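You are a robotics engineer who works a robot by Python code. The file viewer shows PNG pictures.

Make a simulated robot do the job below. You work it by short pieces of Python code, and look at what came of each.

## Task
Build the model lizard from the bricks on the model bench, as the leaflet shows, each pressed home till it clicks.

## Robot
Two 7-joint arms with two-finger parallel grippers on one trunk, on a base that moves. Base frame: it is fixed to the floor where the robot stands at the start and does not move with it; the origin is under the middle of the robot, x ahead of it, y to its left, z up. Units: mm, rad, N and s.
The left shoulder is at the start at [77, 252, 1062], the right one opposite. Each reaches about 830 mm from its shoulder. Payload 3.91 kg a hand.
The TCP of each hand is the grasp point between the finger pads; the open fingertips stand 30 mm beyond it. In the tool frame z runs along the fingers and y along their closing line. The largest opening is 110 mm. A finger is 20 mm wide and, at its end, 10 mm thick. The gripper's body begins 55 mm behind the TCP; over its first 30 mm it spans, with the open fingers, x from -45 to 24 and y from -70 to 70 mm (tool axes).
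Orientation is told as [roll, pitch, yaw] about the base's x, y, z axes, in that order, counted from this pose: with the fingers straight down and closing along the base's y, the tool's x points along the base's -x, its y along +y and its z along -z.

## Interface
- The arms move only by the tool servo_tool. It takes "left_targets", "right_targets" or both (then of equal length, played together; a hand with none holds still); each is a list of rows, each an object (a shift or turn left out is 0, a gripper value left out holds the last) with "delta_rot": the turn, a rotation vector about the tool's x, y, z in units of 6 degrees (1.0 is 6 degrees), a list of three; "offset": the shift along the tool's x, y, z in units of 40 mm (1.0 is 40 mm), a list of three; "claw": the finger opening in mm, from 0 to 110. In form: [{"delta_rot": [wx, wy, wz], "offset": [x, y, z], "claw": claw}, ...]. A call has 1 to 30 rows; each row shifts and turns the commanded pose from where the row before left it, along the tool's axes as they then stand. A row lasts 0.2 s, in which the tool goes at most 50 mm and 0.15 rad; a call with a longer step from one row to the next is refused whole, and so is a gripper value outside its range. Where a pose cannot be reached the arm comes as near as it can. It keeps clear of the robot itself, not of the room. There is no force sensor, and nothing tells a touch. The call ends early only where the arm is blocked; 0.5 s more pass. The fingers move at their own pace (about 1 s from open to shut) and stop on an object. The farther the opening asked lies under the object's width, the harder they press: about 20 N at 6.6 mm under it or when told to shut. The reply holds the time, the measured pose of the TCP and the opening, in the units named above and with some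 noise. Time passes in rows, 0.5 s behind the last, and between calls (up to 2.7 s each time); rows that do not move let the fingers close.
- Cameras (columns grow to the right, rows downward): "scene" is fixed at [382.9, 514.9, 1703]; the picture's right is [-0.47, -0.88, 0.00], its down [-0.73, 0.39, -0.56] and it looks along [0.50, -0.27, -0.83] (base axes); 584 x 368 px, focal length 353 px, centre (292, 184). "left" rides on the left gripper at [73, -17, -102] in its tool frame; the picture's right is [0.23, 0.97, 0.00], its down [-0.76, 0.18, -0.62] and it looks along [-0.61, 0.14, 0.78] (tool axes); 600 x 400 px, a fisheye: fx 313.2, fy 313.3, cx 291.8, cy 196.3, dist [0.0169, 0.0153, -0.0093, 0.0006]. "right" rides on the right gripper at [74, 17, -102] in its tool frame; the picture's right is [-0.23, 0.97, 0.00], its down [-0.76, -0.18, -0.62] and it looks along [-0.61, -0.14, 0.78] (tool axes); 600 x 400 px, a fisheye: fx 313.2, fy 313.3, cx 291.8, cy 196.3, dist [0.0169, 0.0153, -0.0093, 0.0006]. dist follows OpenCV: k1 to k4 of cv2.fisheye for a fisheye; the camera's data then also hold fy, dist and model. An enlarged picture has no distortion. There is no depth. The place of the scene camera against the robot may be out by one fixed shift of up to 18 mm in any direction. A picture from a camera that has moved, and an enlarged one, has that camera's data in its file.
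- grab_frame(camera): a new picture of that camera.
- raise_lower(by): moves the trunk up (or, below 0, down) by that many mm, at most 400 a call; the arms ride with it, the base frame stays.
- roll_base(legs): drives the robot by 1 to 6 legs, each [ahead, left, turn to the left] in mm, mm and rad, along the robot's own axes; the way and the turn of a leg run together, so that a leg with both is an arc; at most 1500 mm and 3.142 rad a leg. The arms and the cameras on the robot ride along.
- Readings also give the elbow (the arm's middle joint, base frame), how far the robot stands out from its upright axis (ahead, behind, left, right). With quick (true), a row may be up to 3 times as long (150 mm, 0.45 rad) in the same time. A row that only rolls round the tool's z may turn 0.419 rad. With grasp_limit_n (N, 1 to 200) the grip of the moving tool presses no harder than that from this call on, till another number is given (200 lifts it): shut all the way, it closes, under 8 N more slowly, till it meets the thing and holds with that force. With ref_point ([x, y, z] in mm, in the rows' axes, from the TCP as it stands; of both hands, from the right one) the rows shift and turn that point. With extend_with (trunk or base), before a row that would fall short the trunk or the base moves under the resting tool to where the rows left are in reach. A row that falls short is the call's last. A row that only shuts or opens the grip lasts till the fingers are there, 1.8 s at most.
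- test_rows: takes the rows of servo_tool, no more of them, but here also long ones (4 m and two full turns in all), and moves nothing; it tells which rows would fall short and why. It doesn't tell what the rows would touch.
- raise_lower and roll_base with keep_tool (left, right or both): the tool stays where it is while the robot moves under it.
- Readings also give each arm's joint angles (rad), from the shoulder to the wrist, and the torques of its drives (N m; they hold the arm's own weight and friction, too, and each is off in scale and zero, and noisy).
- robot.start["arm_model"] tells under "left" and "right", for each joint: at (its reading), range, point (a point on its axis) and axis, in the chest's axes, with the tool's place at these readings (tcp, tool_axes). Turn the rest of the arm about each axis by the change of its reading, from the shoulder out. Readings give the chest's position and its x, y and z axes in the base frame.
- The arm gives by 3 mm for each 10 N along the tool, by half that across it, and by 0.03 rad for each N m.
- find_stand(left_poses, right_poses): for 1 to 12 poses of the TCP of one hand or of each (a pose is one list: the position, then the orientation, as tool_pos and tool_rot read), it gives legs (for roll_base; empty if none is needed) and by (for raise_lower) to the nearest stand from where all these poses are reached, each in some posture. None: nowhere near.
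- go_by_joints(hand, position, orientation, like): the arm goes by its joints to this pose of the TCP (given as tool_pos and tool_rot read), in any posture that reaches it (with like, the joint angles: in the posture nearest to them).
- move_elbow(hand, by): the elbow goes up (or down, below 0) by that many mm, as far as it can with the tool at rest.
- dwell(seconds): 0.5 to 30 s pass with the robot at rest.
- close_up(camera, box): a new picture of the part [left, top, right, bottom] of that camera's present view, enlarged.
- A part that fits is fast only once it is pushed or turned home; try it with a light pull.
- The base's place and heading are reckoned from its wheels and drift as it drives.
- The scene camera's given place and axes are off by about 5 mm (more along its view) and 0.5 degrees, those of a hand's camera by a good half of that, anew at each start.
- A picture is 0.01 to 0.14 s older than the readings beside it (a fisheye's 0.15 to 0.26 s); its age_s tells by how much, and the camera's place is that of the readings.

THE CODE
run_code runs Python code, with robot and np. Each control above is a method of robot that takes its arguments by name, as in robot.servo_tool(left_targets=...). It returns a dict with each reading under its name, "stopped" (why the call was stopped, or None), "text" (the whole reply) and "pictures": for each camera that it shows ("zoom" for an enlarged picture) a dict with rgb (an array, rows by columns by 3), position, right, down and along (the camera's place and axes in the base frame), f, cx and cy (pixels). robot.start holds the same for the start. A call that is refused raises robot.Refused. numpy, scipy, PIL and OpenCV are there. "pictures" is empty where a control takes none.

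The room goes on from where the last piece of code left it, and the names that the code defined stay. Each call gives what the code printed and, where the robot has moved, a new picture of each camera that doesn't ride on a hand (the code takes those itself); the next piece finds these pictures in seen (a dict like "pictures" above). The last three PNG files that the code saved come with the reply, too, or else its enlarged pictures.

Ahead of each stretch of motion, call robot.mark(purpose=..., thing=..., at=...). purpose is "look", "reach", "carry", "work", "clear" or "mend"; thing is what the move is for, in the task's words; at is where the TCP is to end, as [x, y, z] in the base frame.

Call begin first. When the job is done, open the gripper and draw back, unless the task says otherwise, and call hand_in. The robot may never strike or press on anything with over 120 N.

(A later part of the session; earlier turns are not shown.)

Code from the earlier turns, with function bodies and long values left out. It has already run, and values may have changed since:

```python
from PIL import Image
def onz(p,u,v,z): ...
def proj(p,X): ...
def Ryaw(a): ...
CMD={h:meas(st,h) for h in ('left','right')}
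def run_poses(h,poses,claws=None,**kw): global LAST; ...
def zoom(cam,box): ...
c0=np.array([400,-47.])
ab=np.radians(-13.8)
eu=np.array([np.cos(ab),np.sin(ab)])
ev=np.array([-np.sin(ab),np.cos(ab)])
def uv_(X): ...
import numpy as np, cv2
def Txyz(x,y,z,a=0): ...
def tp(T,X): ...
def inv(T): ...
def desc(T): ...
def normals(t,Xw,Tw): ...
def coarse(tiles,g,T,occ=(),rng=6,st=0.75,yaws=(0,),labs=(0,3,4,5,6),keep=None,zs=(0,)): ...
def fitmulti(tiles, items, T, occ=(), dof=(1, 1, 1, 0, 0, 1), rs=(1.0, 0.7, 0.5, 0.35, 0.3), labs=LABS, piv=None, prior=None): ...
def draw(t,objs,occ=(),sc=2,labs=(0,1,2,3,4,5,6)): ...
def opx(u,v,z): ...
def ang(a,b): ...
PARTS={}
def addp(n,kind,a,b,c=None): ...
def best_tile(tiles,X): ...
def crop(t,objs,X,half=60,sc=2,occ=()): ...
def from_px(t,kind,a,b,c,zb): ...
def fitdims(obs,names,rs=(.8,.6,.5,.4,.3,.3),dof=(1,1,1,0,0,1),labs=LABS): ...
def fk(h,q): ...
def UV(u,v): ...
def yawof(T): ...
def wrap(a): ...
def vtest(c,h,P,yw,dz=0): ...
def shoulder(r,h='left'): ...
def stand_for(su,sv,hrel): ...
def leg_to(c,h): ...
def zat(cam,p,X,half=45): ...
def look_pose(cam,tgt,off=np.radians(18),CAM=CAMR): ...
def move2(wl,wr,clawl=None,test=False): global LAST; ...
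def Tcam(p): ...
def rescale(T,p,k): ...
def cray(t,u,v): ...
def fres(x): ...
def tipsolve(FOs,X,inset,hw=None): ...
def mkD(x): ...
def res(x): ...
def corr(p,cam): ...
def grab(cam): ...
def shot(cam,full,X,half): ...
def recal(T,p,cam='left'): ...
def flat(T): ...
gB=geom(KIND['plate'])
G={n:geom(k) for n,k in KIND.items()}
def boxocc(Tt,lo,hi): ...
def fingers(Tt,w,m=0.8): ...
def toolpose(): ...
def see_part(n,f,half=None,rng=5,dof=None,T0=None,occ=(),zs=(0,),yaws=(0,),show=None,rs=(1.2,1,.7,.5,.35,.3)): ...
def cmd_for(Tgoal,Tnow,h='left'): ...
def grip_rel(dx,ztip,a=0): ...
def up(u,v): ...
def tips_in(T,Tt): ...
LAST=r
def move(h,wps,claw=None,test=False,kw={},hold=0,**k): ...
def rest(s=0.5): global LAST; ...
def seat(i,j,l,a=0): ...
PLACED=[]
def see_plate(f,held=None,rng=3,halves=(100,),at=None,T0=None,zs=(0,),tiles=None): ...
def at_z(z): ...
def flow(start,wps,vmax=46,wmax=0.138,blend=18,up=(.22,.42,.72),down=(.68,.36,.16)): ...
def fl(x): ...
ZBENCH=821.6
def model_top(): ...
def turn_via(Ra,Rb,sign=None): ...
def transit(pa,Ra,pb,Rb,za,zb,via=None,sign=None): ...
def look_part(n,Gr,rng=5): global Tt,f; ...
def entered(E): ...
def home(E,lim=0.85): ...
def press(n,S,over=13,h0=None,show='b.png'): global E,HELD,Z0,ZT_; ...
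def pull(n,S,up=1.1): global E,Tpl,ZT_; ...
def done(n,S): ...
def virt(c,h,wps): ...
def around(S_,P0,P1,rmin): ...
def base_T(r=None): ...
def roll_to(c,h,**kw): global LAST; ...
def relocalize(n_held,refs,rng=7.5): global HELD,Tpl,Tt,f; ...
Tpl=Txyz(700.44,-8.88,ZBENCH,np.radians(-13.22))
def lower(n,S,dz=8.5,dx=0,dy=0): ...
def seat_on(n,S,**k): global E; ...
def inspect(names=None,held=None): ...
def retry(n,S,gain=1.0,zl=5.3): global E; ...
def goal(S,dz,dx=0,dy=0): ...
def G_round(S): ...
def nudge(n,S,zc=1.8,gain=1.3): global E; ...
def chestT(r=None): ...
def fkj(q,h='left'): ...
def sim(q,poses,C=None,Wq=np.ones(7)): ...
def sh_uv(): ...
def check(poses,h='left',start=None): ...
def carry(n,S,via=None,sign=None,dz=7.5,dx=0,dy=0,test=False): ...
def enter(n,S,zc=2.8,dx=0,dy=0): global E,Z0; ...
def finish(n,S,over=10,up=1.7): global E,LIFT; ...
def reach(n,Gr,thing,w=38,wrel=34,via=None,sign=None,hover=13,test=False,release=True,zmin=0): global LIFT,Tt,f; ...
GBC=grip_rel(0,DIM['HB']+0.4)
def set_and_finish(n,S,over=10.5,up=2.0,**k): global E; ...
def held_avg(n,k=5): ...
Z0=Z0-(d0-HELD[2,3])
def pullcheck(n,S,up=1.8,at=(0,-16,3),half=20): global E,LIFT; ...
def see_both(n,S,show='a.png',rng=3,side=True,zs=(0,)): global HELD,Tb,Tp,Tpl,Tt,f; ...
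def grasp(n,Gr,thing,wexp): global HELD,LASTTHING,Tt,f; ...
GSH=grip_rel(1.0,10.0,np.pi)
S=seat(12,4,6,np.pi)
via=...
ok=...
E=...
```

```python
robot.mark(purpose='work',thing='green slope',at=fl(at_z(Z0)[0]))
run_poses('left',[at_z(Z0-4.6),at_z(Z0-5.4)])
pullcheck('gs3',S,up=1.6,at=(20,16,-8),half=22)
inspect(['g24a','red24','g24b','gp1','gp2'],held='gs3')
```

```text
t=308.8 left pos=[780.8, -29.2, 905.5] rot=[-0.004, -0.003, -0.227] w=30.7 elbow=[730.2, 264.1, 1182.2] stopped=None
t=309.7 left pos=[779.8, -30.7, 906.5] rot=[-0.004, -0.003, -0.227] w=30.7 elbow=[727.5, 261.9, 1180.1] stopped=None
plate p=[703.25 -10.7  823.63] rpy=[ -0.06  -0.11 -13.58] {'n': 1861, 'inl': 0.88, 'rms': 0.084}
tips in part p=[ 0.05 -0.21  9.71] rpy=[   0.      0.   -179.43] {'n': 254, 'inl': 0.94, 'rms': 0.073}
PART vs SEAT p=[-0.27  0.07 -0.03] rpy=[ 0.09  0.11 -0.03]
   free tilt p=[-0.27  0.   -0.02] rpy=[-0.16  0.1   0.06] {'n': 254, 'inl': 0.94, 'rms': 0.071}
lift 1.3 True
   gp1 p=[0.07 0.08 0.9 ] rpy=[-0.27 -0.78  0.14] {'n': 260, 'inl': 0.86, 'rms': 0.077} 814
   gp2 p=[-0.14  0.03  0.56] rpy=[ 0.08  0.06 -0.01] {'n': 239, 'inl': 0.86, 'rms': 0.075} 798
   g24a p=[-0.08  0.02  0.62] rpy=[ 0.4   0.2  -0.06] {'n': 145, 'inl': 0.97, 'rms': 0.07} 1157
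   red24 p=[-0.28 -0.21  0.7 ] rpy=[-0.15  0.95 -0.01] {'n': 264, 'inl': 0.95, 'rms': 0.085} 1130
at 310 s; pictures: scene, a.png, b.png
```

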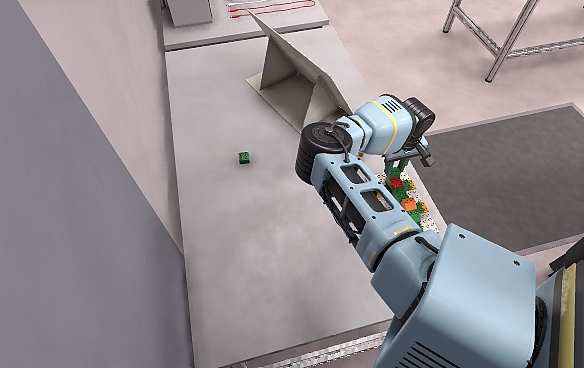

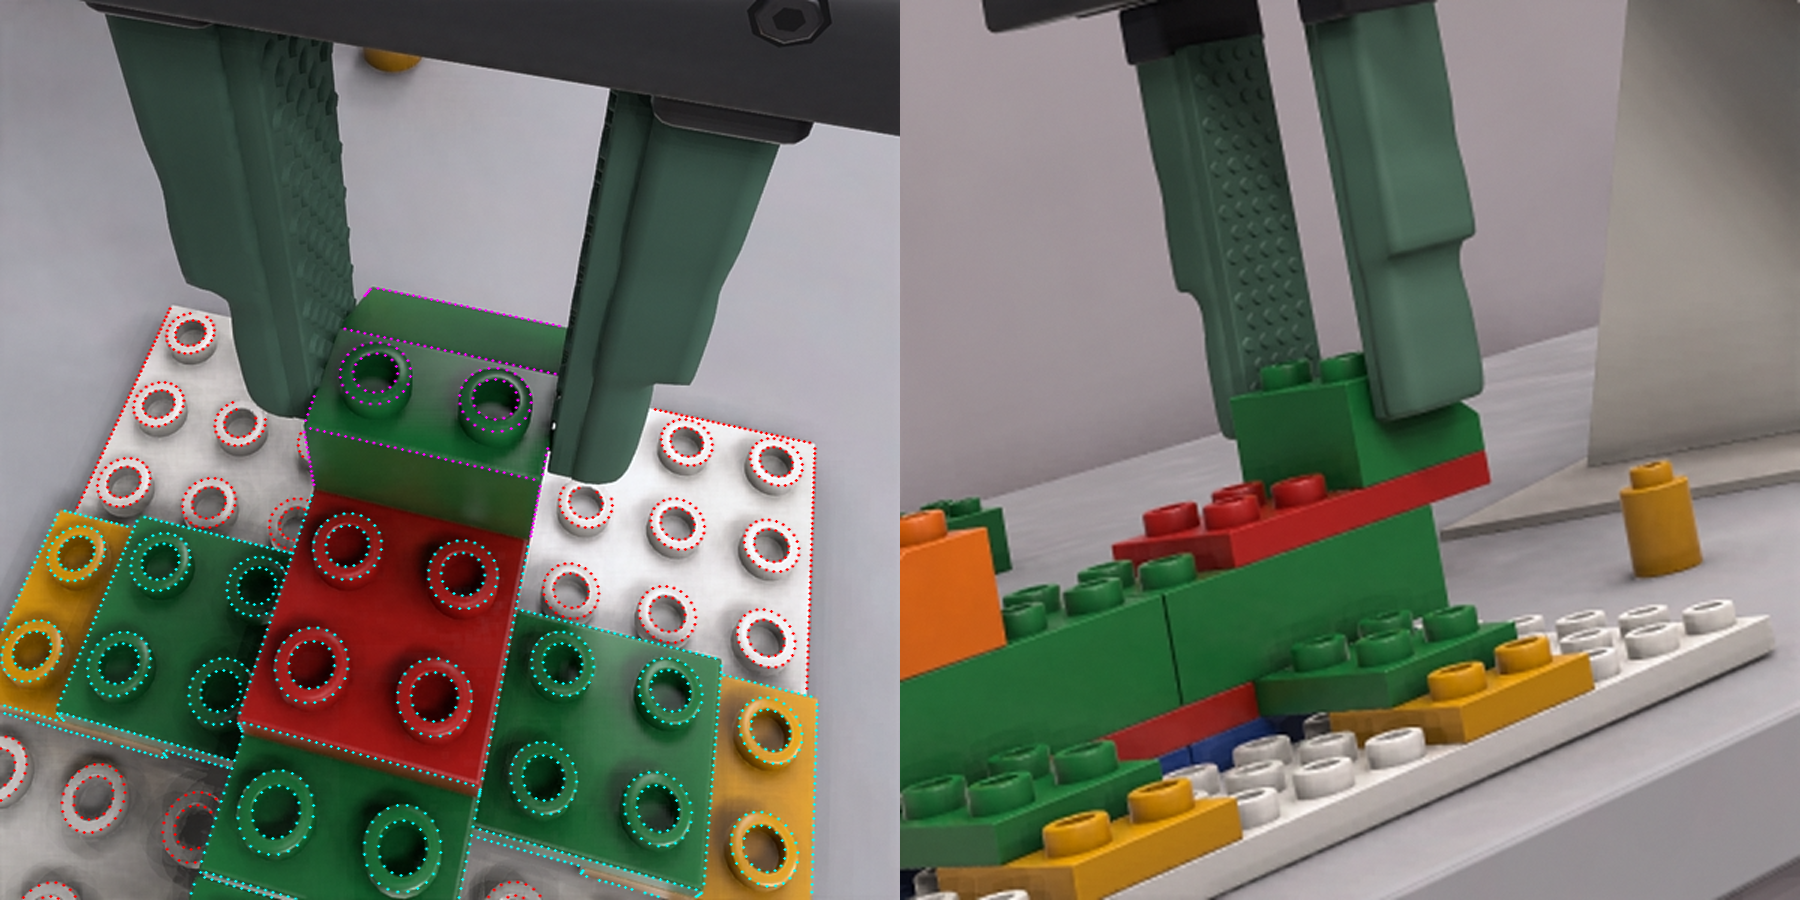

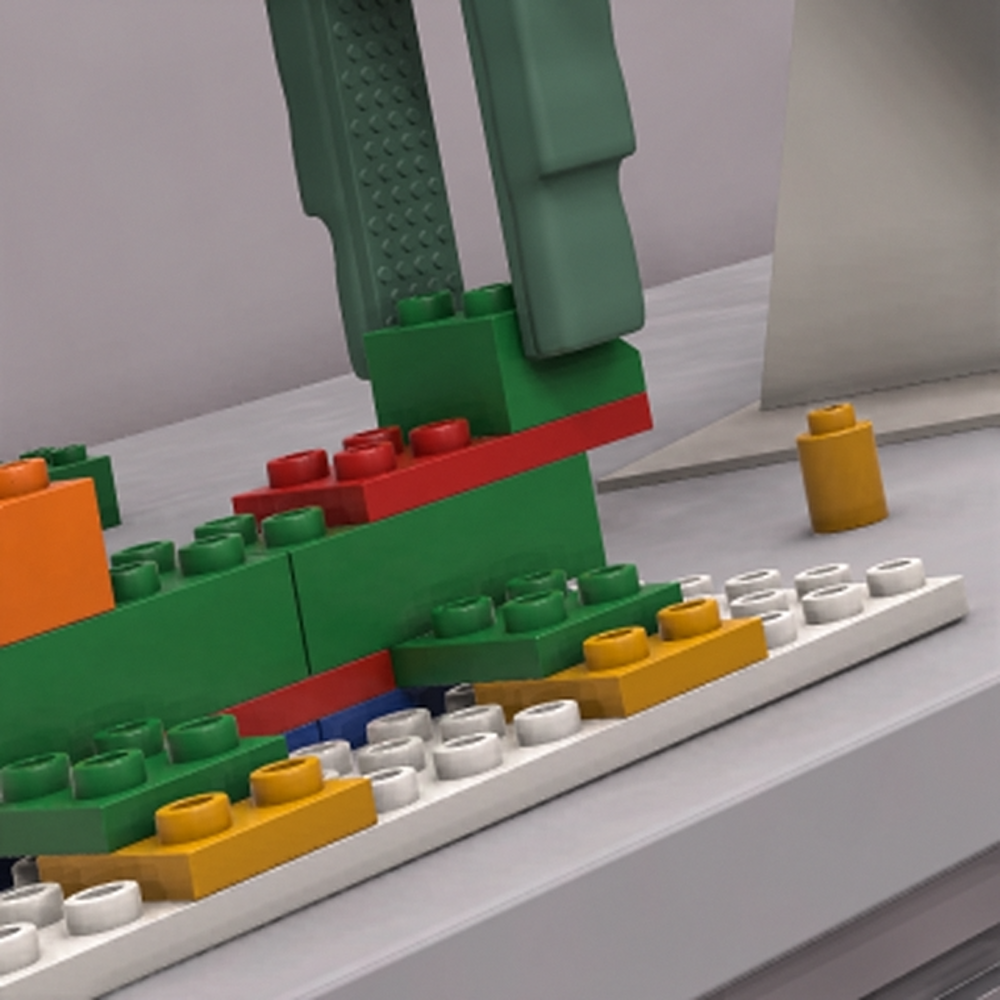

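```python
done('gs3',S)
print(LAST['robot x, y, heading'], 'centre uv',uv_(LAST['robot x, y, heading']),'sh',sh_uv(), 'ab',np.degrees(ab), c0,eu,ev)
print(LAST['text'])
sc=robot.grab_frame(camera='scene')['pictures']['scene']; print({k:v for k,v in sc.items() if k!='rgb'})
for px in [(246,80),(305,147),(357,122),(244,160),(329,158),(362,155)]:
    X=onz(sc,px[0],px[1],ZBENCH); print(px,np.round(X),uv_(X))
for n in ('g22b','eye1','eye2'): print(n,uv_(PARTS[n]['T'][:3,3]))
print('head',uv_(tp(Tpl@seat(10,4,6),[0,0,0])))
z=zoom('scene',[220,0,420,200])
```

```text
[172.7, 176.4, -1.06] centre uv [-274.  163.] sh (np.float64(-77.0), np.float64(320.0)) ab -13.8 [400. -47.] [ 0.97113428 -0.23853346] [0.23853346 0.97113428]
time: 310.2
left_tool_pos: [780.0, -31.0, 906.8]
left_tool_rot: [-0.004, -0.003, -0.227]
left_gripper_width: 30.7
left_joint angles: [1.449, 1.066, -1.539, 1.487, 1.428, -1.297, 1.272]
left_joint torques: [16.71, 4.3, 8.66, -0.25, -0.02, 0.17, 0.05]
left_elbow: [729.6, 263.8, 1179.8]
right_tool_pos: [351.2, -347.2, 932.0]
right_tool_rot: [-0.004, -0.987, 0.495]
right_gripper_width: 110.1
right_joint angles: [0.942, 0.365, -0.607, 1.203, 1.569, -1.314, -1.243]
right_joint torques: [11.61, 0.94, 4.57, 3.92, 1.03, 0.26, 0.0]
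right_elbow: [-16.0, -214.9, 1022.8]
trunk travel left (down, up): [-494.0, 21.0]
robot x, y, heading: [172.7, 176.4, -1.06]
stands out: [616.0, 280.0, 593.0, 432.0]
chest position: [172.4, 176.1, 1246.3]
chest axes: [[0.4771, -0.8539, -0.2077], [0.873, 0.4878, -0.0001], [0.1014, -0.1813, 0.9782]]
{'position': array([ 382.9,  514.8, 1703. ]), 'right': array([-0.4706, -0.8824,  0.    ]), 'down': array([-0.729 ,  0.3888, -0.5633]), 'along': array([ 0.4971, -0.2651, -0.8262]), 'f': 353.1, 'cx': 292.0, 'cy': 184.0, 'age_s': 0.107}
(246, 80) [1415.  162.  822.] [936. 445.]
(305, 147) [1022.  126.  822.] [563. 316.]
(357, 122) [1035.  -86.  822.] [626. 114.]
(244, 160) [1066.  323.  822.] [559. 518.]
(329, 158) [946.  81. 822.] [500. 255.]
(362, 155) [907. -19. 822.] [485. 149.]
g22b [564. 515.]
eye1 [505. 257.]
eye2 [489. 150.]
head [334. 108.]
at 310 s; pictures: 1268_zoom.png
```

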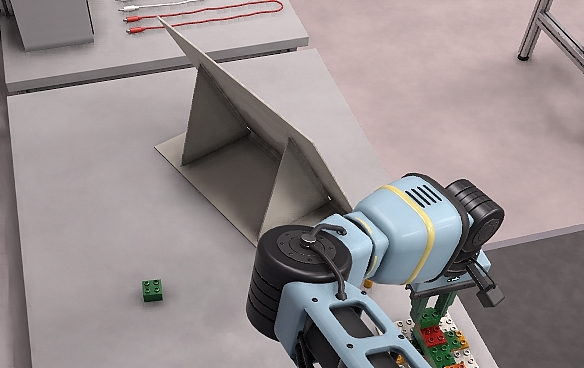

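```python
Tg22=PARTS['g22b']['T'].copy(); Tg22[2,3]=ZBENCH
P1=np.r_[UV(455,470),925.]
head=tp(Tpl@seat(10,4,6),[0,0,0])
fr=grab('right')
print('now head px',proj(fr,head), 'tail px', proj(fr,tp(Tpl@seat(3,4,3),[0,0,0])))
B0=base_T()
for (su,sv,hr) in [(18,345,-62),(18,340,-65),(25,335,-68),(12,345,-60)]:
    c,h=stand_for(su,sv,hr); B1=Txyz(c[0],c[1],0,h); M=B0@inv(B1)
    print((su,sv,hr),'centre',uv_(c),'leg dist',np.linalg.norm(uv_(c)-[25,48]).round(),'leg',np.round(leg_to(c,h),2),'g22b dist',np.linalg.norm(UV(su,sv)-Tg22[:2,3]).round())
    print('   ',virt(c,h,[(P1,np.radians(-21)),(Tg22[:3,3]+[0,0,80],np.radians(-21)),(Tg22[:3,3]+[0,0,49],np.radians(-21)),(head+[0,0,90],np.radians(-13)),(head+[0,0,40],np.radians(-13)),(PARTS['eye2']['T'][:3,3]+[0,0,39],np.radians(-103)),(head+[0,0,90],np.radians(-103))]))
    print('    head px if right rides',proj(fr,tp(M,head)).round(), 'right tcp uv',uv_(tp(inv(M),CMD['right'][0])))
    # elbow
    q=LAST['left_joint angles']; o=sim(q,[(CMD['left'][0]+[0,0,40],CMD['left'][1]),(P1,Ryaw(np.radians(-21)))]); q1=o[-1][0]
    C1=B1@inv(B0)@chestT()
    o2=sim(q1,[(P1,Ryaw(np.radians(-21))),(Tg22[:3,3]+[0,0,49],Ryaw(np.radians(-21))),(head+[0,0,50],Ryaw(np.radians(-13)))],C=C1)
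    print('    elbow v',max(uv_(e)[1] for _,e in o),max(uv_(e)[1] for _,e in o2[5:]))
Image.fromarray(np.asarray(fr['rgb'])).resize((1200,800)).save('a.png')
```

```text
now head px [[364.95276574 123.32560114]] tail px [[408.50861871 100.03071298]]
(18, 345, -62) centre [-214.  245.] leg dist 310.0 leg [-32.56  96.78  -0.26] g22b dist 572.0
    ok
    head px if right rides [[400. 118.]] right tcp uv [ -47. -283.]
    elbow v 536.0 591.0
(18, 340, -65) centre [-219.  253.] leg dist 319.0 leg [-43.95  96.04  -0.32] g22b dist 573.0
    ok
    head px if right rides [[405. 118.]] right tcp uv [ -79. -283.]
    elbow v 536.0 584.0
(25, 335, -68) centre [-217.  260.] leg dist 322.0 leg [-51.42 101.4   -0.37] g22b dist 568.0
    ok
    head px if right rides [[411. 117.]] right tcp uv [-105. -282.]
    elbow v 536.0 580.0
(12, 345, -60) centre [-217.  237.] leg dist 307.0 leg [-25.78  90.55  -0.23] g22b dist 577.0
    ok
    head px if right rides [[397. 118.]] right tcp uv [ -31. -284.]
    elbow v 536.0 591.0
at 310 s; pictures: scene, a.png
```

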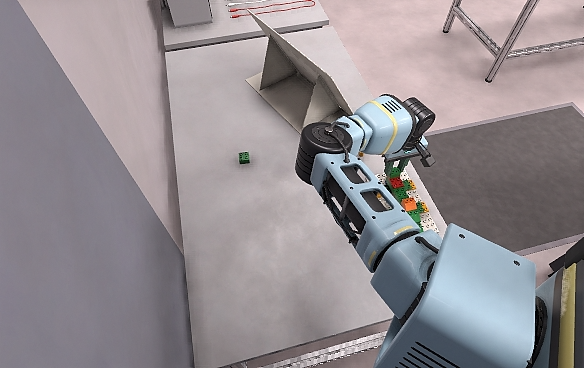

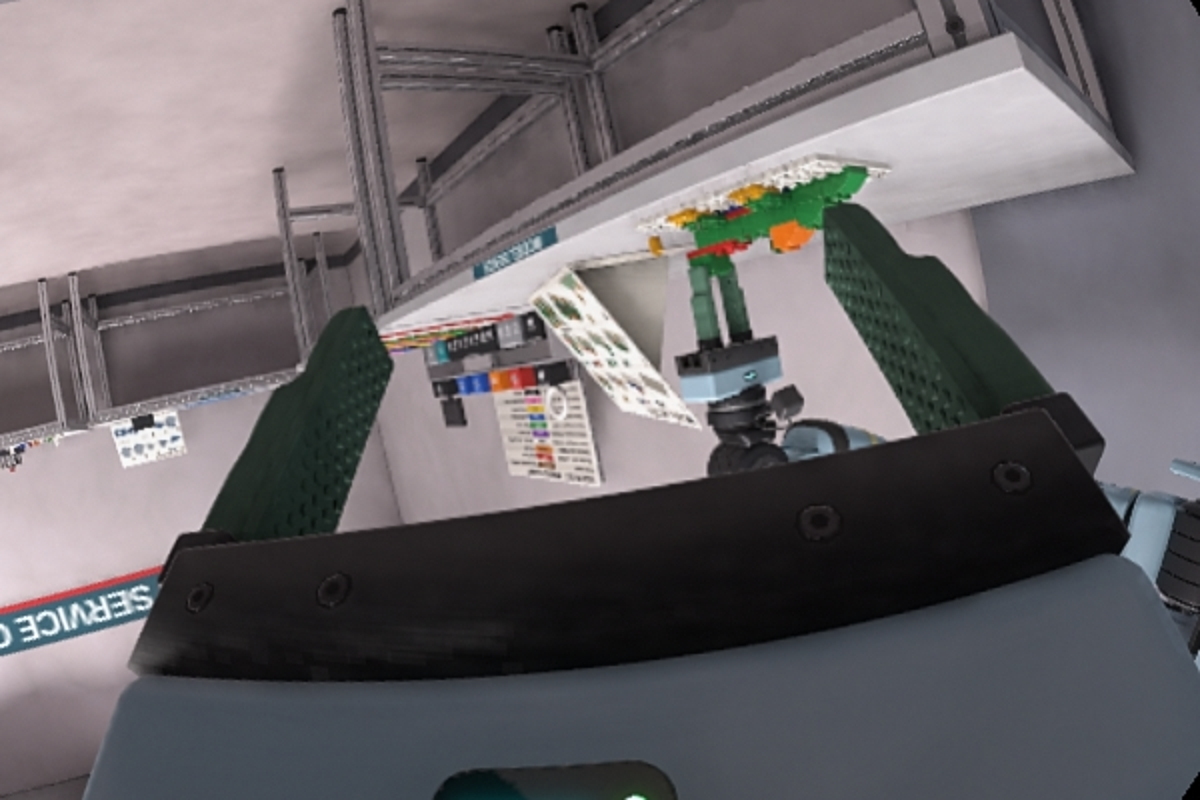

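```python
FIXT=False
start=CMD['left']; R1=Ryaw(np.radians(-20))
P1=np.r_[UV(465,475),918.]
za=model_top()+50
path=flow(start,[(np.r_[start[0][:2],za],start[1]),(P1,R1)]); check(path)
robot.mark(purpose='clear',thing='green slope',at=fl(start[0])); run_poses('left',[start],[42]); LIFT=0
robot.mark(purpose='reach',thing='green 2x2 brick',at=fl((Tg22@GBC)[:3,3]))
r=run_poses('left',path,[None]*3+[38]*(len(path)-3)); rest()
f,Tt=toolpose(); T0=PARTS['g22b']['T'].copy(); T0[2,3]=ZBENCH
try:
    Ta,q,_=see_part('g22b',f,T0=T0,rng=7,zs=(0,),yaws=np.radians([-2,0,2]),dof=(1,1,0,0,0,1),show='a.png'); print(desc(Ta),q)
except Exception as e: print('not seen',e)
Image.fromarray(np.asarray(f['rgb'])[::-1,::-1]).save('b.png')
```

```text
elbow v max 528.0 q end [ 1.34  1.57 -1.61  1.09  1.81 -1.15  0.18]
t=310.8 left pos=[780.8, -30.6, 907.3] rot=[-0.003, -0.005, -0.225] w=41.7 elbow=[730.1, 264.0, 1180.4] stopped=None
t=313.6 left pos=[965.6, 305.1, 915.7] rot=[-0.008, 0.003, -0.347] w=37.7 elbow=[706.3, 418.7, 1226.1] stopped=None
p=[1070.63  318.32  821.6 ] rpy=[  0.     0.   -20.96] {'n': 134, 'inl': 0.95, 'rms': 0.052}
at 314 s; pictures: scene, a.png, b.png
```

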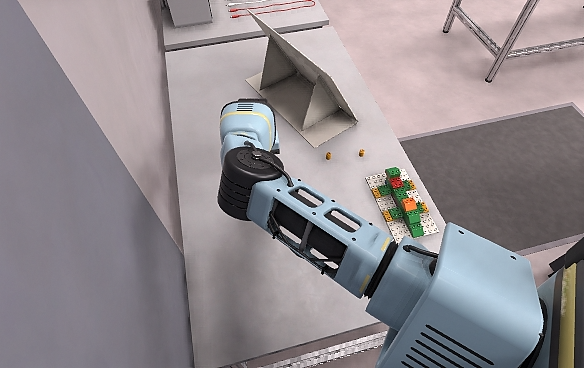

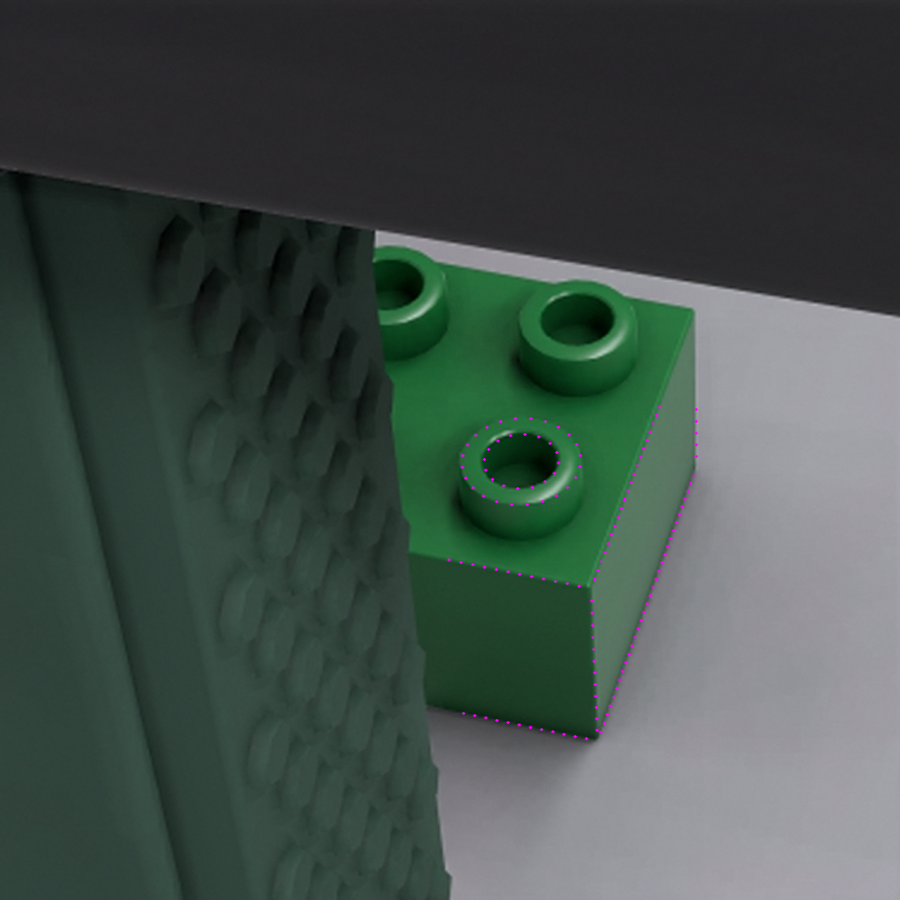

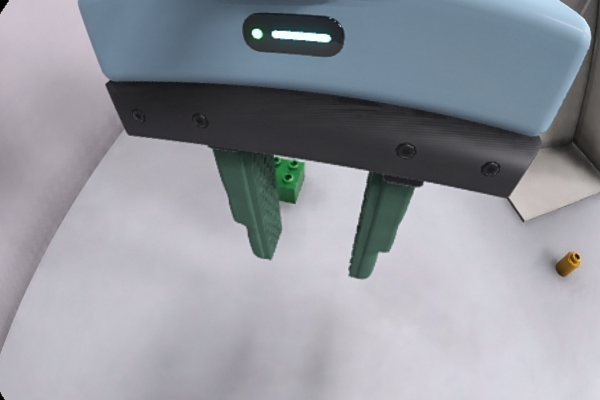

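```python
T0=PARTS['eye1']['T'].copy(); T0[2,3]=ZBENCH
Ea,q,_=see_part('eye1',f,T0=T0,rng=8,dof=(1,1,0,0,0,0),half=30); print('eye1 before',desc(Ea),q)
def plate_in_scene(T0):
    s=robot.grab_frame(camera='scene')['pictures']['scene']; t=zat('scene',s,T0[:3,3],50)
    ocp=[(G[n],T0@S_) for n,S_ in PLACED]
    T=coarse([t],gB,T0,ocp,rng=7.5,st=0.75,labs=(0,2,4,5,6))
    T,q=fitmulti([t],[(gB,np.eye(4),None)]+[(G[n],S_,None) for n,S_ in PLACED],T,[],dof=(1,1,0,0,0,1),rs=(2,1.5,1.2,1,.8),labs=(0,1,2,3,4,5,6))
    return T,q
Tp0=flat(Tpl); Tp0[2,3]=ZBENCH
try:
    Sa,q=plate_in_scene(Tp0); print('plate in scene before',desc(Sa),q, desc(Tp0))
except Exception as e: print(e)
c,h=stand_for(14,345,-60.5)
robot.mark(purpose='reach',thing='green 2x2 brick',at=fl((Tg22@GBC)[:3,3]))
roll_to(c,h,keep_tool='left')
f,Tt=toolpose()
Tb2,q,_=see_part('g22b',f,T0=Ta,rng=7,zs=(0,),yaws=np.radians([-2,0,2]),dof=(1,1,0,0,0,1),show='a.png'); print('g22b after',desc(Tb2),q)
Eb,q,_=see_part('eye1',f,T0=Ea,rng=8,dof=(1,1,0,0,0,0),half=30); print('eye1 after',desc(Eb),q)
try:
    Sb,q=plate_in_scene(Sa); print('plate in scene after',desc(Sb),q)
except Exception as e: print(e)
```

```text
eye1 before p=[949.34  79.77 821.6 ] rpy=[0.   0.   0.05] {'n': 136, 'inl': 0.72, 'rms': 0.097}
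plate in scene before p=[702.94 -11.53 821.6 ] rpy=[  0.     0.   -13.01] {'n': 5382, 'inl': 0.63, 'rms': 0.108} p=[703.25 -10.7  821.6 ] rpy=[  0.     0.   -13.58]
time: 317.1
left_tool_pos: [966.4, 303.2, 916.2]
left_tool_rot: [-0.005, -0.003, -0.355]
left_gripper_width: 37.7
left_joint angles: [1.121, 1.976, -1.691, 1.595, 1.881, -0.843, 0.426]
left_joint torques: [0.01, 13.39, 6.76, -2.74, -0.14, 0.24, 0.13]
left_elbow: [779.9, 450.7, 1301.1]
right_tool_pos: [299.3, -314.5, 931.9]
right_tool_rot: [-0.001, -0.987, 0.257]
right_gripper_width: 110.1
right_joint angles: [0.944, 0.367, -0.607, 1.206, 1.569, -1.314, -1.239]
right_joint torques: [11.97, 0.99, 4.57, 4.15, 1.06, 0.28, 0.01]
right_elbow: [-27.7, -102.2, 1021.6]
trunk travel left (down, up): [-494.0, 20.0]
robot x, y, heading: [244.3, 239.0, -1.294]
stands out: [616.0, 280.0, 764.0, 432.0]
chest position: [246.4, 235.7, 1245.3]
chest axes: [[0.2633, -0.9415, -0.2101], [0.963, 0.2694, -0.0001], [0.0567, -0.2023, 0.9777]]
shoulder [ 12. 345.] centre [-219.  241.]
left rode [1044.4  178.9  918. ] meas [966.4 303.4 916.4]
right rode [ 297.3 -312.2  931.8] meas [ 299.3 -314.4  931.9]
g22b after p=[1069.02  319.37  821.6 ] rpy=[  0.     0.   -20.84] {'n': 135, 'inl': 0.98, 'rms': 0.048}
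eye1 after p=[948.78  82.25 821.6 ] rpy=[0.   0.   0.05] {'n': 136, 'inl': 0.8, 'rms': 0.09}
plate in scene after p=[703.   -11.63 821.6 ] rpy=[  0.     0.   -12.94] {'n': 5387, 'inl': 0.15, 'rms': 0.095}
at 318 s; pictures: scene, a.png
```

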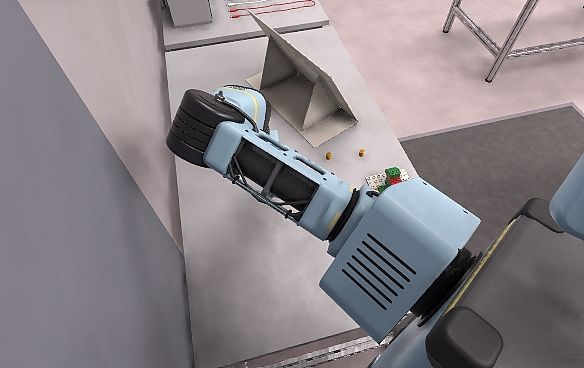

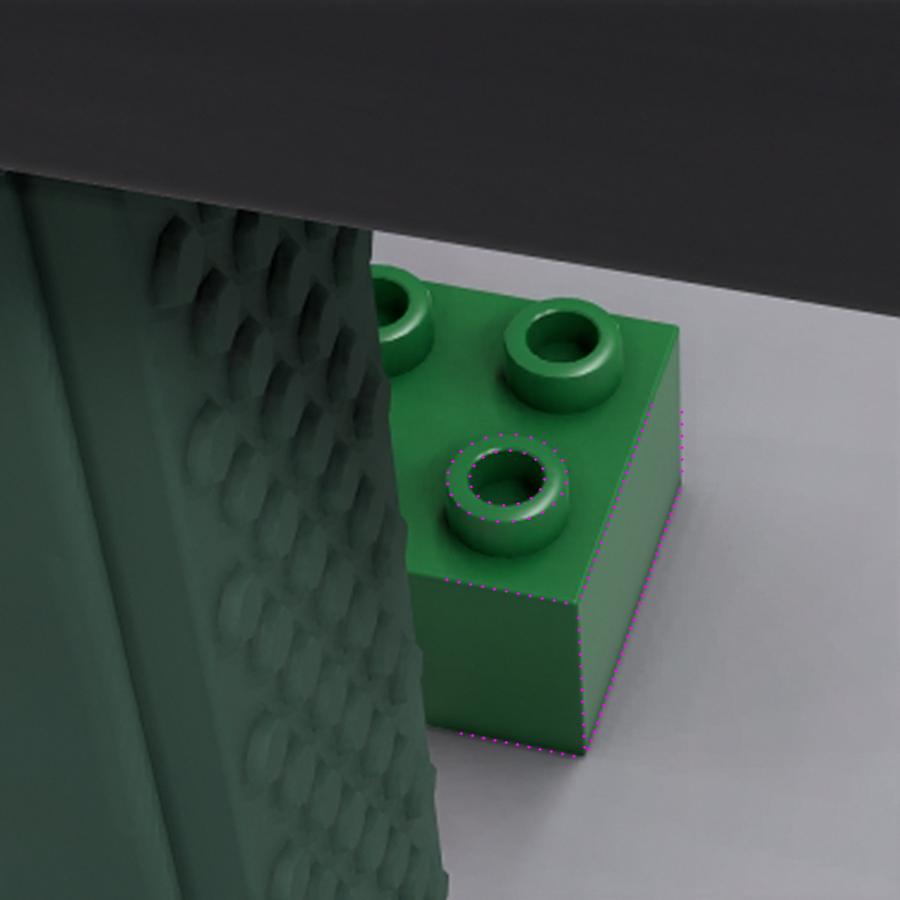

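```python
D=Txyz(-1.0,1.5,0); Tpl=D@Tpl
for n in ('eye1','eye2'): PARTS[n]['T']=D@PARTS[n]['T']
PARTS['g22b']['T']=Tb2
Tg=Tb2@GBC; pb=Tg[:3,3]+[0,0,13]; Rb=Tg[:3,:3]
path=flow(CMD['left'],[(pb+[-12,-1.5,20],Rb),(pb,Rb)],blend=14); check(path)
robot.mark(purpose='reach',thing='green 2x2 brick',at=fl(Tg[:3,3]))
r=run_poses('left',path); rest(); ok=look_part('g22b',GBC,rng=5); print(ok)
```

```text
elbow v max 573.0 q end [ 1.21  1.67 -1.86  0.93  2.23 -0.96 -0.03]
t=319.3 left pos=[1068.6, 319.5, 883.5] rot=[0.001, -0.003, -0.363] w=37.7 elbow=[813.0, 384.3, 1239.8] stopped=None
g22b p=[1069.64  320.22  823.88] rpy=[  0.     0.   -20.89] {'n': 353, 'inl': 0.88, 'rms': 0.074} moved [0.6 0.9 2.3]
tips in part p=[-0.78  1.54 32.15] rpy=[ 0.25 -0.09  0.09]
True
at 320 s; pictures: scene, a.png
```

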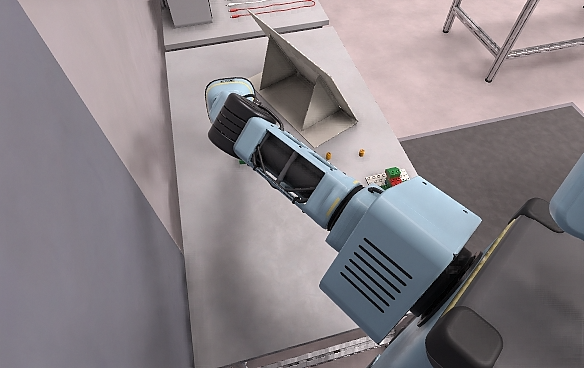

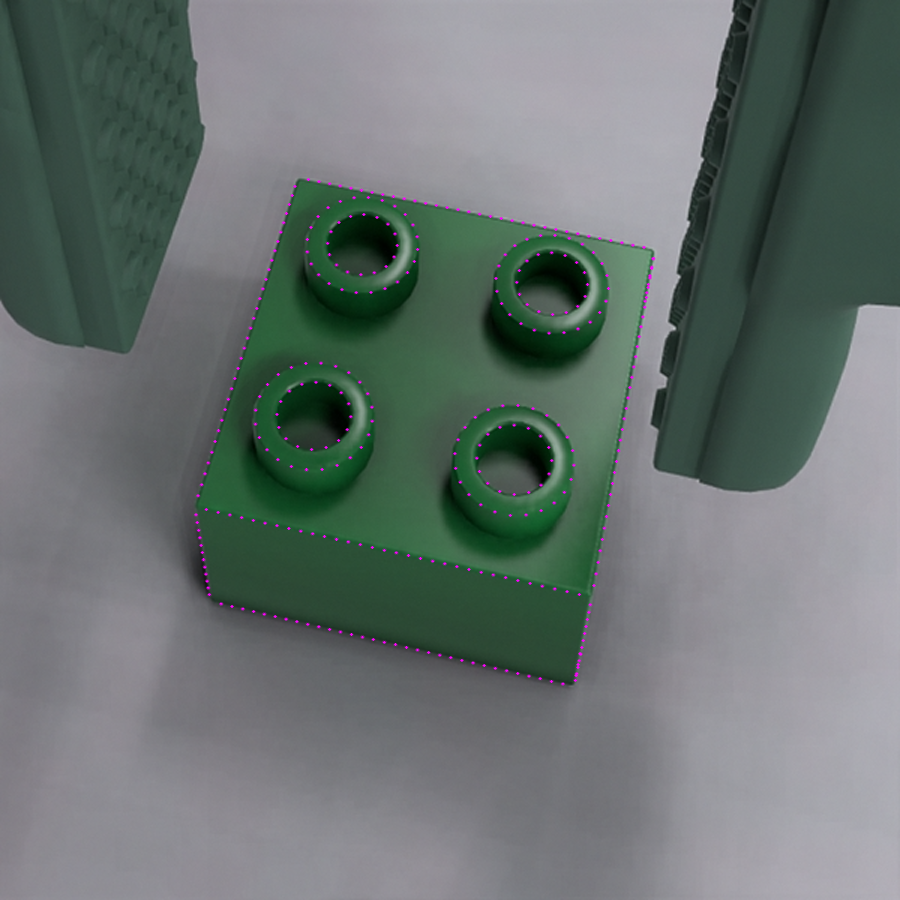

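```python
ok=grasp('g22b',GBC,'green 2x2 brick',24.6); print(ok)
S=seat(10,4,6)
if ok:
    E=carry('g22b',S,via=np.array([880.,178.]),dz=9.0,dx=-6.0)
```

```text
t=321.2 left pos=[1069.4, 319.9, 871.3] rot=[-0.005, -0.004, -0.363] w=24.8 elbow=[815.5, 374.9, 1231.6] stopped=None
tips in part p=[-0.33  0.19 19.79] rpy=[-0.29 -0.37 -0.01] {'n': 271, 'inl': 0.89, 'rms': 0.089}
True
elbow v max 560.0 q end [ 1.19  1.29 -1.27  1.93  1.33 -1.37  1.7 ]
t=324.5 left pos=[743.8, -20.5, 924.2] rot=[-0.003, -0.003, -0.239] w=24.8 elbow=[823.6, 270.2, 1184.6] stopped=None
q [1.208, 1.293, -1.293, 1.929, 1.326, -1.367, 1.698]
plate p=[704.15 -10.96 822.79] rpy=[ -0.05   0.2  -13.64] {'n': 2337, 'inl': 0.86, 'rms': 0.088}
tips in part p=[-0.42  0.15 20.24] rpy=[-0.46 -0.33 -0.12] {'n': 270, 'inl': 0.87, 'rms': 0.076}
PART vs SEAT p=[-5.38  0.48  8.61] rpy=[ 0.54  0.09 -0.08]
at 325 s; pictures: scene, b.png, a.png
```

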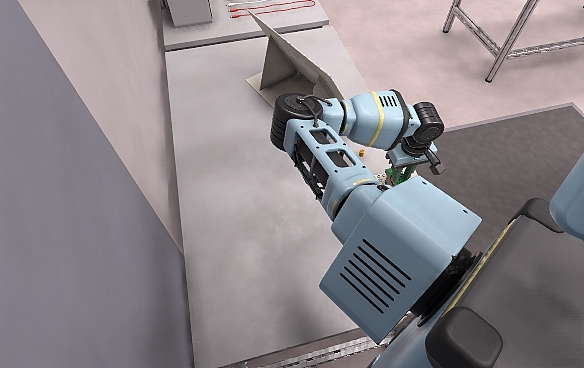

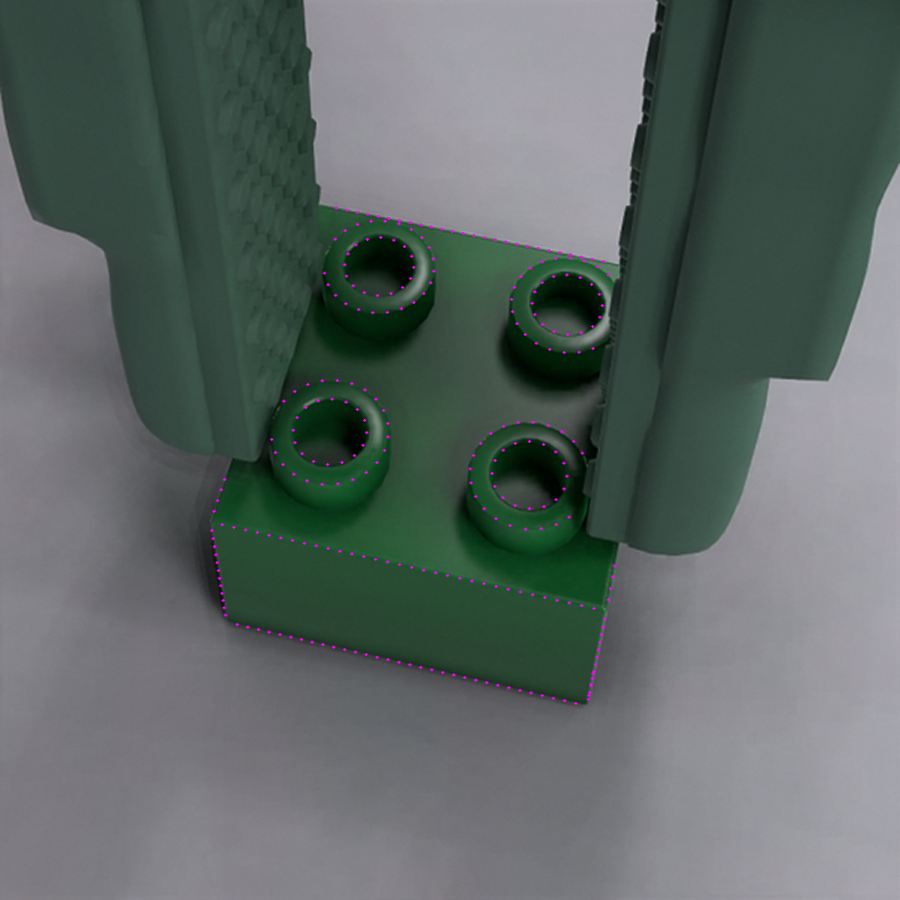

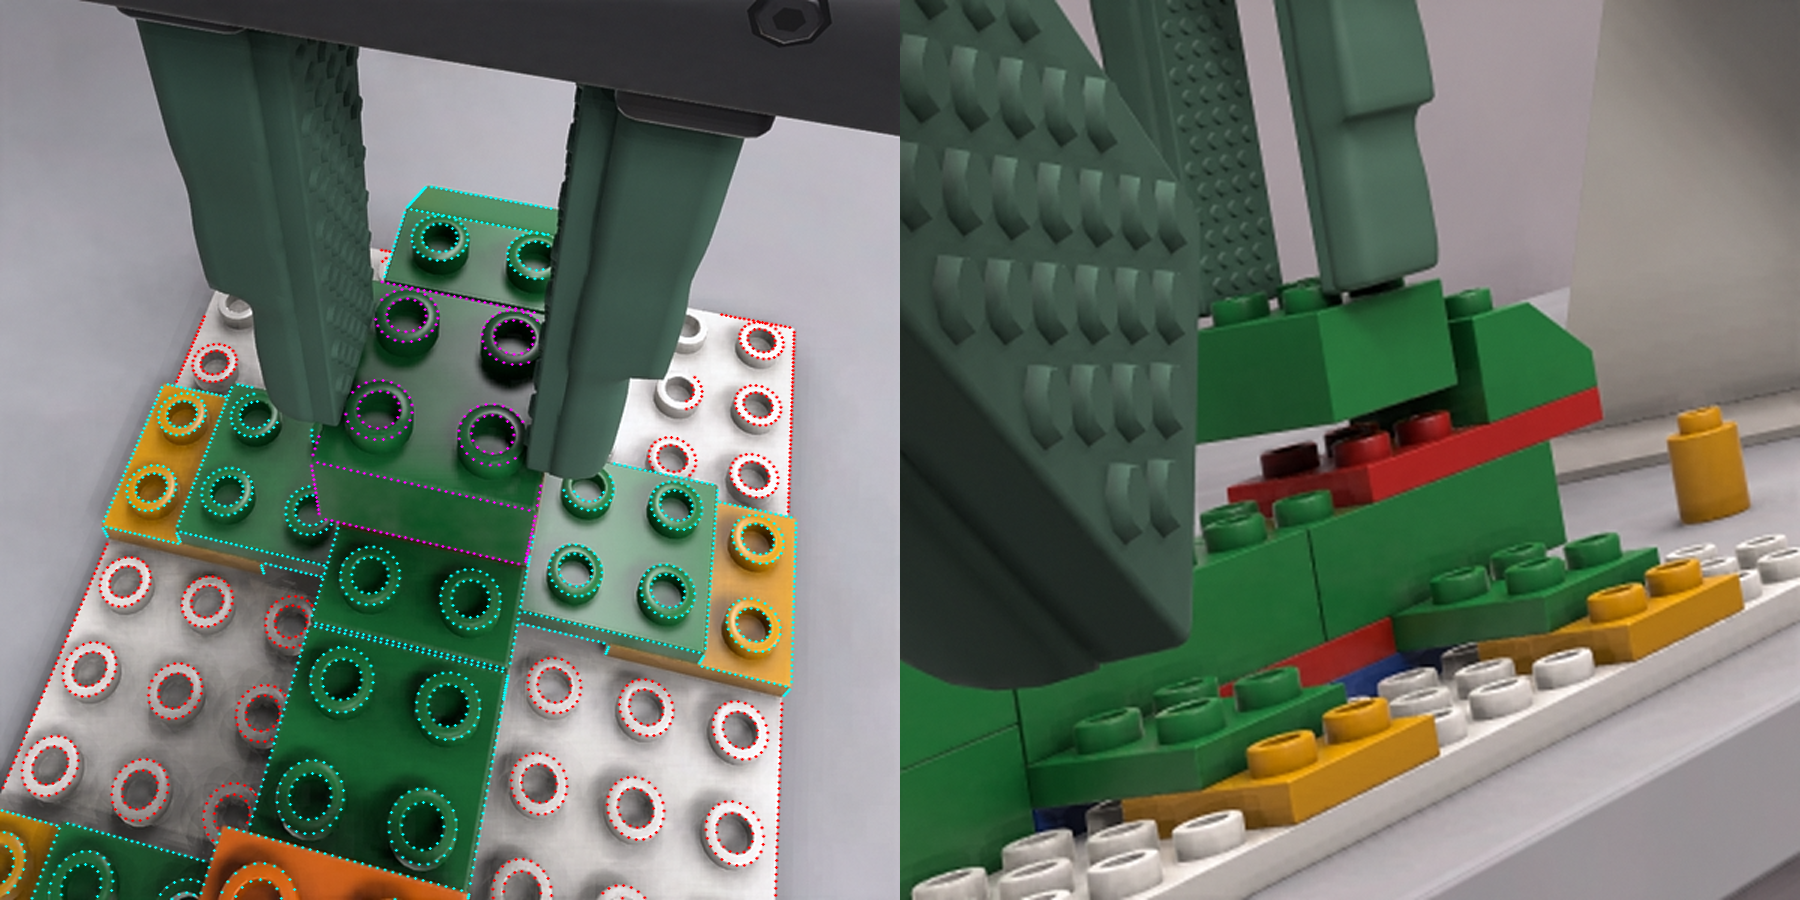

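```python
FIXT=True
ok=set_and_finish('g22b',S,over=9.5,up=2.2); print(ok)
```

```text
t=325.6 left pos=[748.4, -21.8, 922.5] rot=[0.0, -0.002, -0.241] w=24.8 elbow=[824.1, 269.4, 1184.2] stopped=None
plate p=[702.82 -10.88 822.5 ] rpy=[ -0.06   0.19 -13.61] {'n': 2303, 'inl': 0.85, 'rms': 0.09}
tips in part p=[-0.3   0.21 20.01] rpy=[-0.46 -0.33 -0.2 ] {'n': 268, 'inl': 0.93, 'rms': 0.09}
PART vs SEAT p=[-0.07  0.65  6.44] rpy=[ 0.55  0.1  -0.01]
   free tilt p=[-0.01  0.66  6.24] rpy=[ 0.42  0.22 -0.14] {'n': 270, 'inl': 0.89, 'rms': 0.082}
t=326.9 left pos=[749.5, -23.6, 920.9] rot=[0.0, -0.004, -0.241] w=24.8 elbow=[820.9, 269.3, 1182.1] stopped=None
plate p=[702.22 -11.28 822.93] rpy=[ -0.14   0.23 -13.58] {'n': 2284, 'inl': 0.85, 'rms': 0.092}
tips in part p=[-0.35  0.16 20.07] rpy=[-0.46 -0.33 -0.1 ] {'n': 270, 'inl': 0.88, 'rms': 0.082}
PART vs SEAT p=[-0.33 -0.57  4.16] rpy=[ 0.58  0.07 -0.09]
   free tilt p=[-0.3  -0.51  4.01] rpy=[ 0.68  0.25 -0.03] {'n': 269, 'inl': 0.9, 'rms': 0.083}
entered False
t=328.0 left pos=[750.5, -22.4, 920.1] rot=[-0.002, -0.004, -0.241] w=24.8 elbow=[822.5, 267.2, 1181.2] stopped=None
plate p=[702.73 -10.68 822.61] rpy=[ -0.02   0.15 -13.71] {'n': 2271, 'inl': 0.85, 'rms': 0.088}
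tips in part p=[-0.33  0.15 20.  ] rpy=[-0.46 -0.33 -0.11] {'n': 270, 'inl': 0.89, 'rms': 0.081}
PART vs SEAT p=[0.14 0.16 3.31] rpy=[ 0.48  0.06 -0.04]
   free tilt p=[0.16 0.17 3.17] rpy=[ 0.47  0.23 -0.05] {'n': 270, 'inl': 0.91, 'rms': 0.082}
entered True
t=329.5 left pos=[748.8, -22.3, 913.8] rot=[-0.001, -0.007, -0.239] w=25.3 elbow=[823.5, 268.6, 1179.0] stopped=None
plate p=[702.97  -9.93 822.35] rpy=[  0.04   0.13 -13.56] {'n': 2220, 'inl': 0.85, 'rms': 0.088}
tips in part p=[-0.42  0.13 18.83] rpy=[-0.46 -0.33 -0.17] {'n': 270, 'inl': 0.87, 'rms': 0.075}
PART vs SEAT p=[ 0.35  0.23 -0.14] rpy=[ 0.49 -0.09  0.11]
   free tilt p=[ 0.34  0.2  -0.17] rpy=[ 0.38 -0.    0.07] {'n': 270, 'inl': 0.86, 'rms': 0.072}
torques [5.82, 5.36, 3.3, -0.31, -0.14, 0.84, 0.06]
False
at 330 s; pictures: scene, a.png, b.png
```

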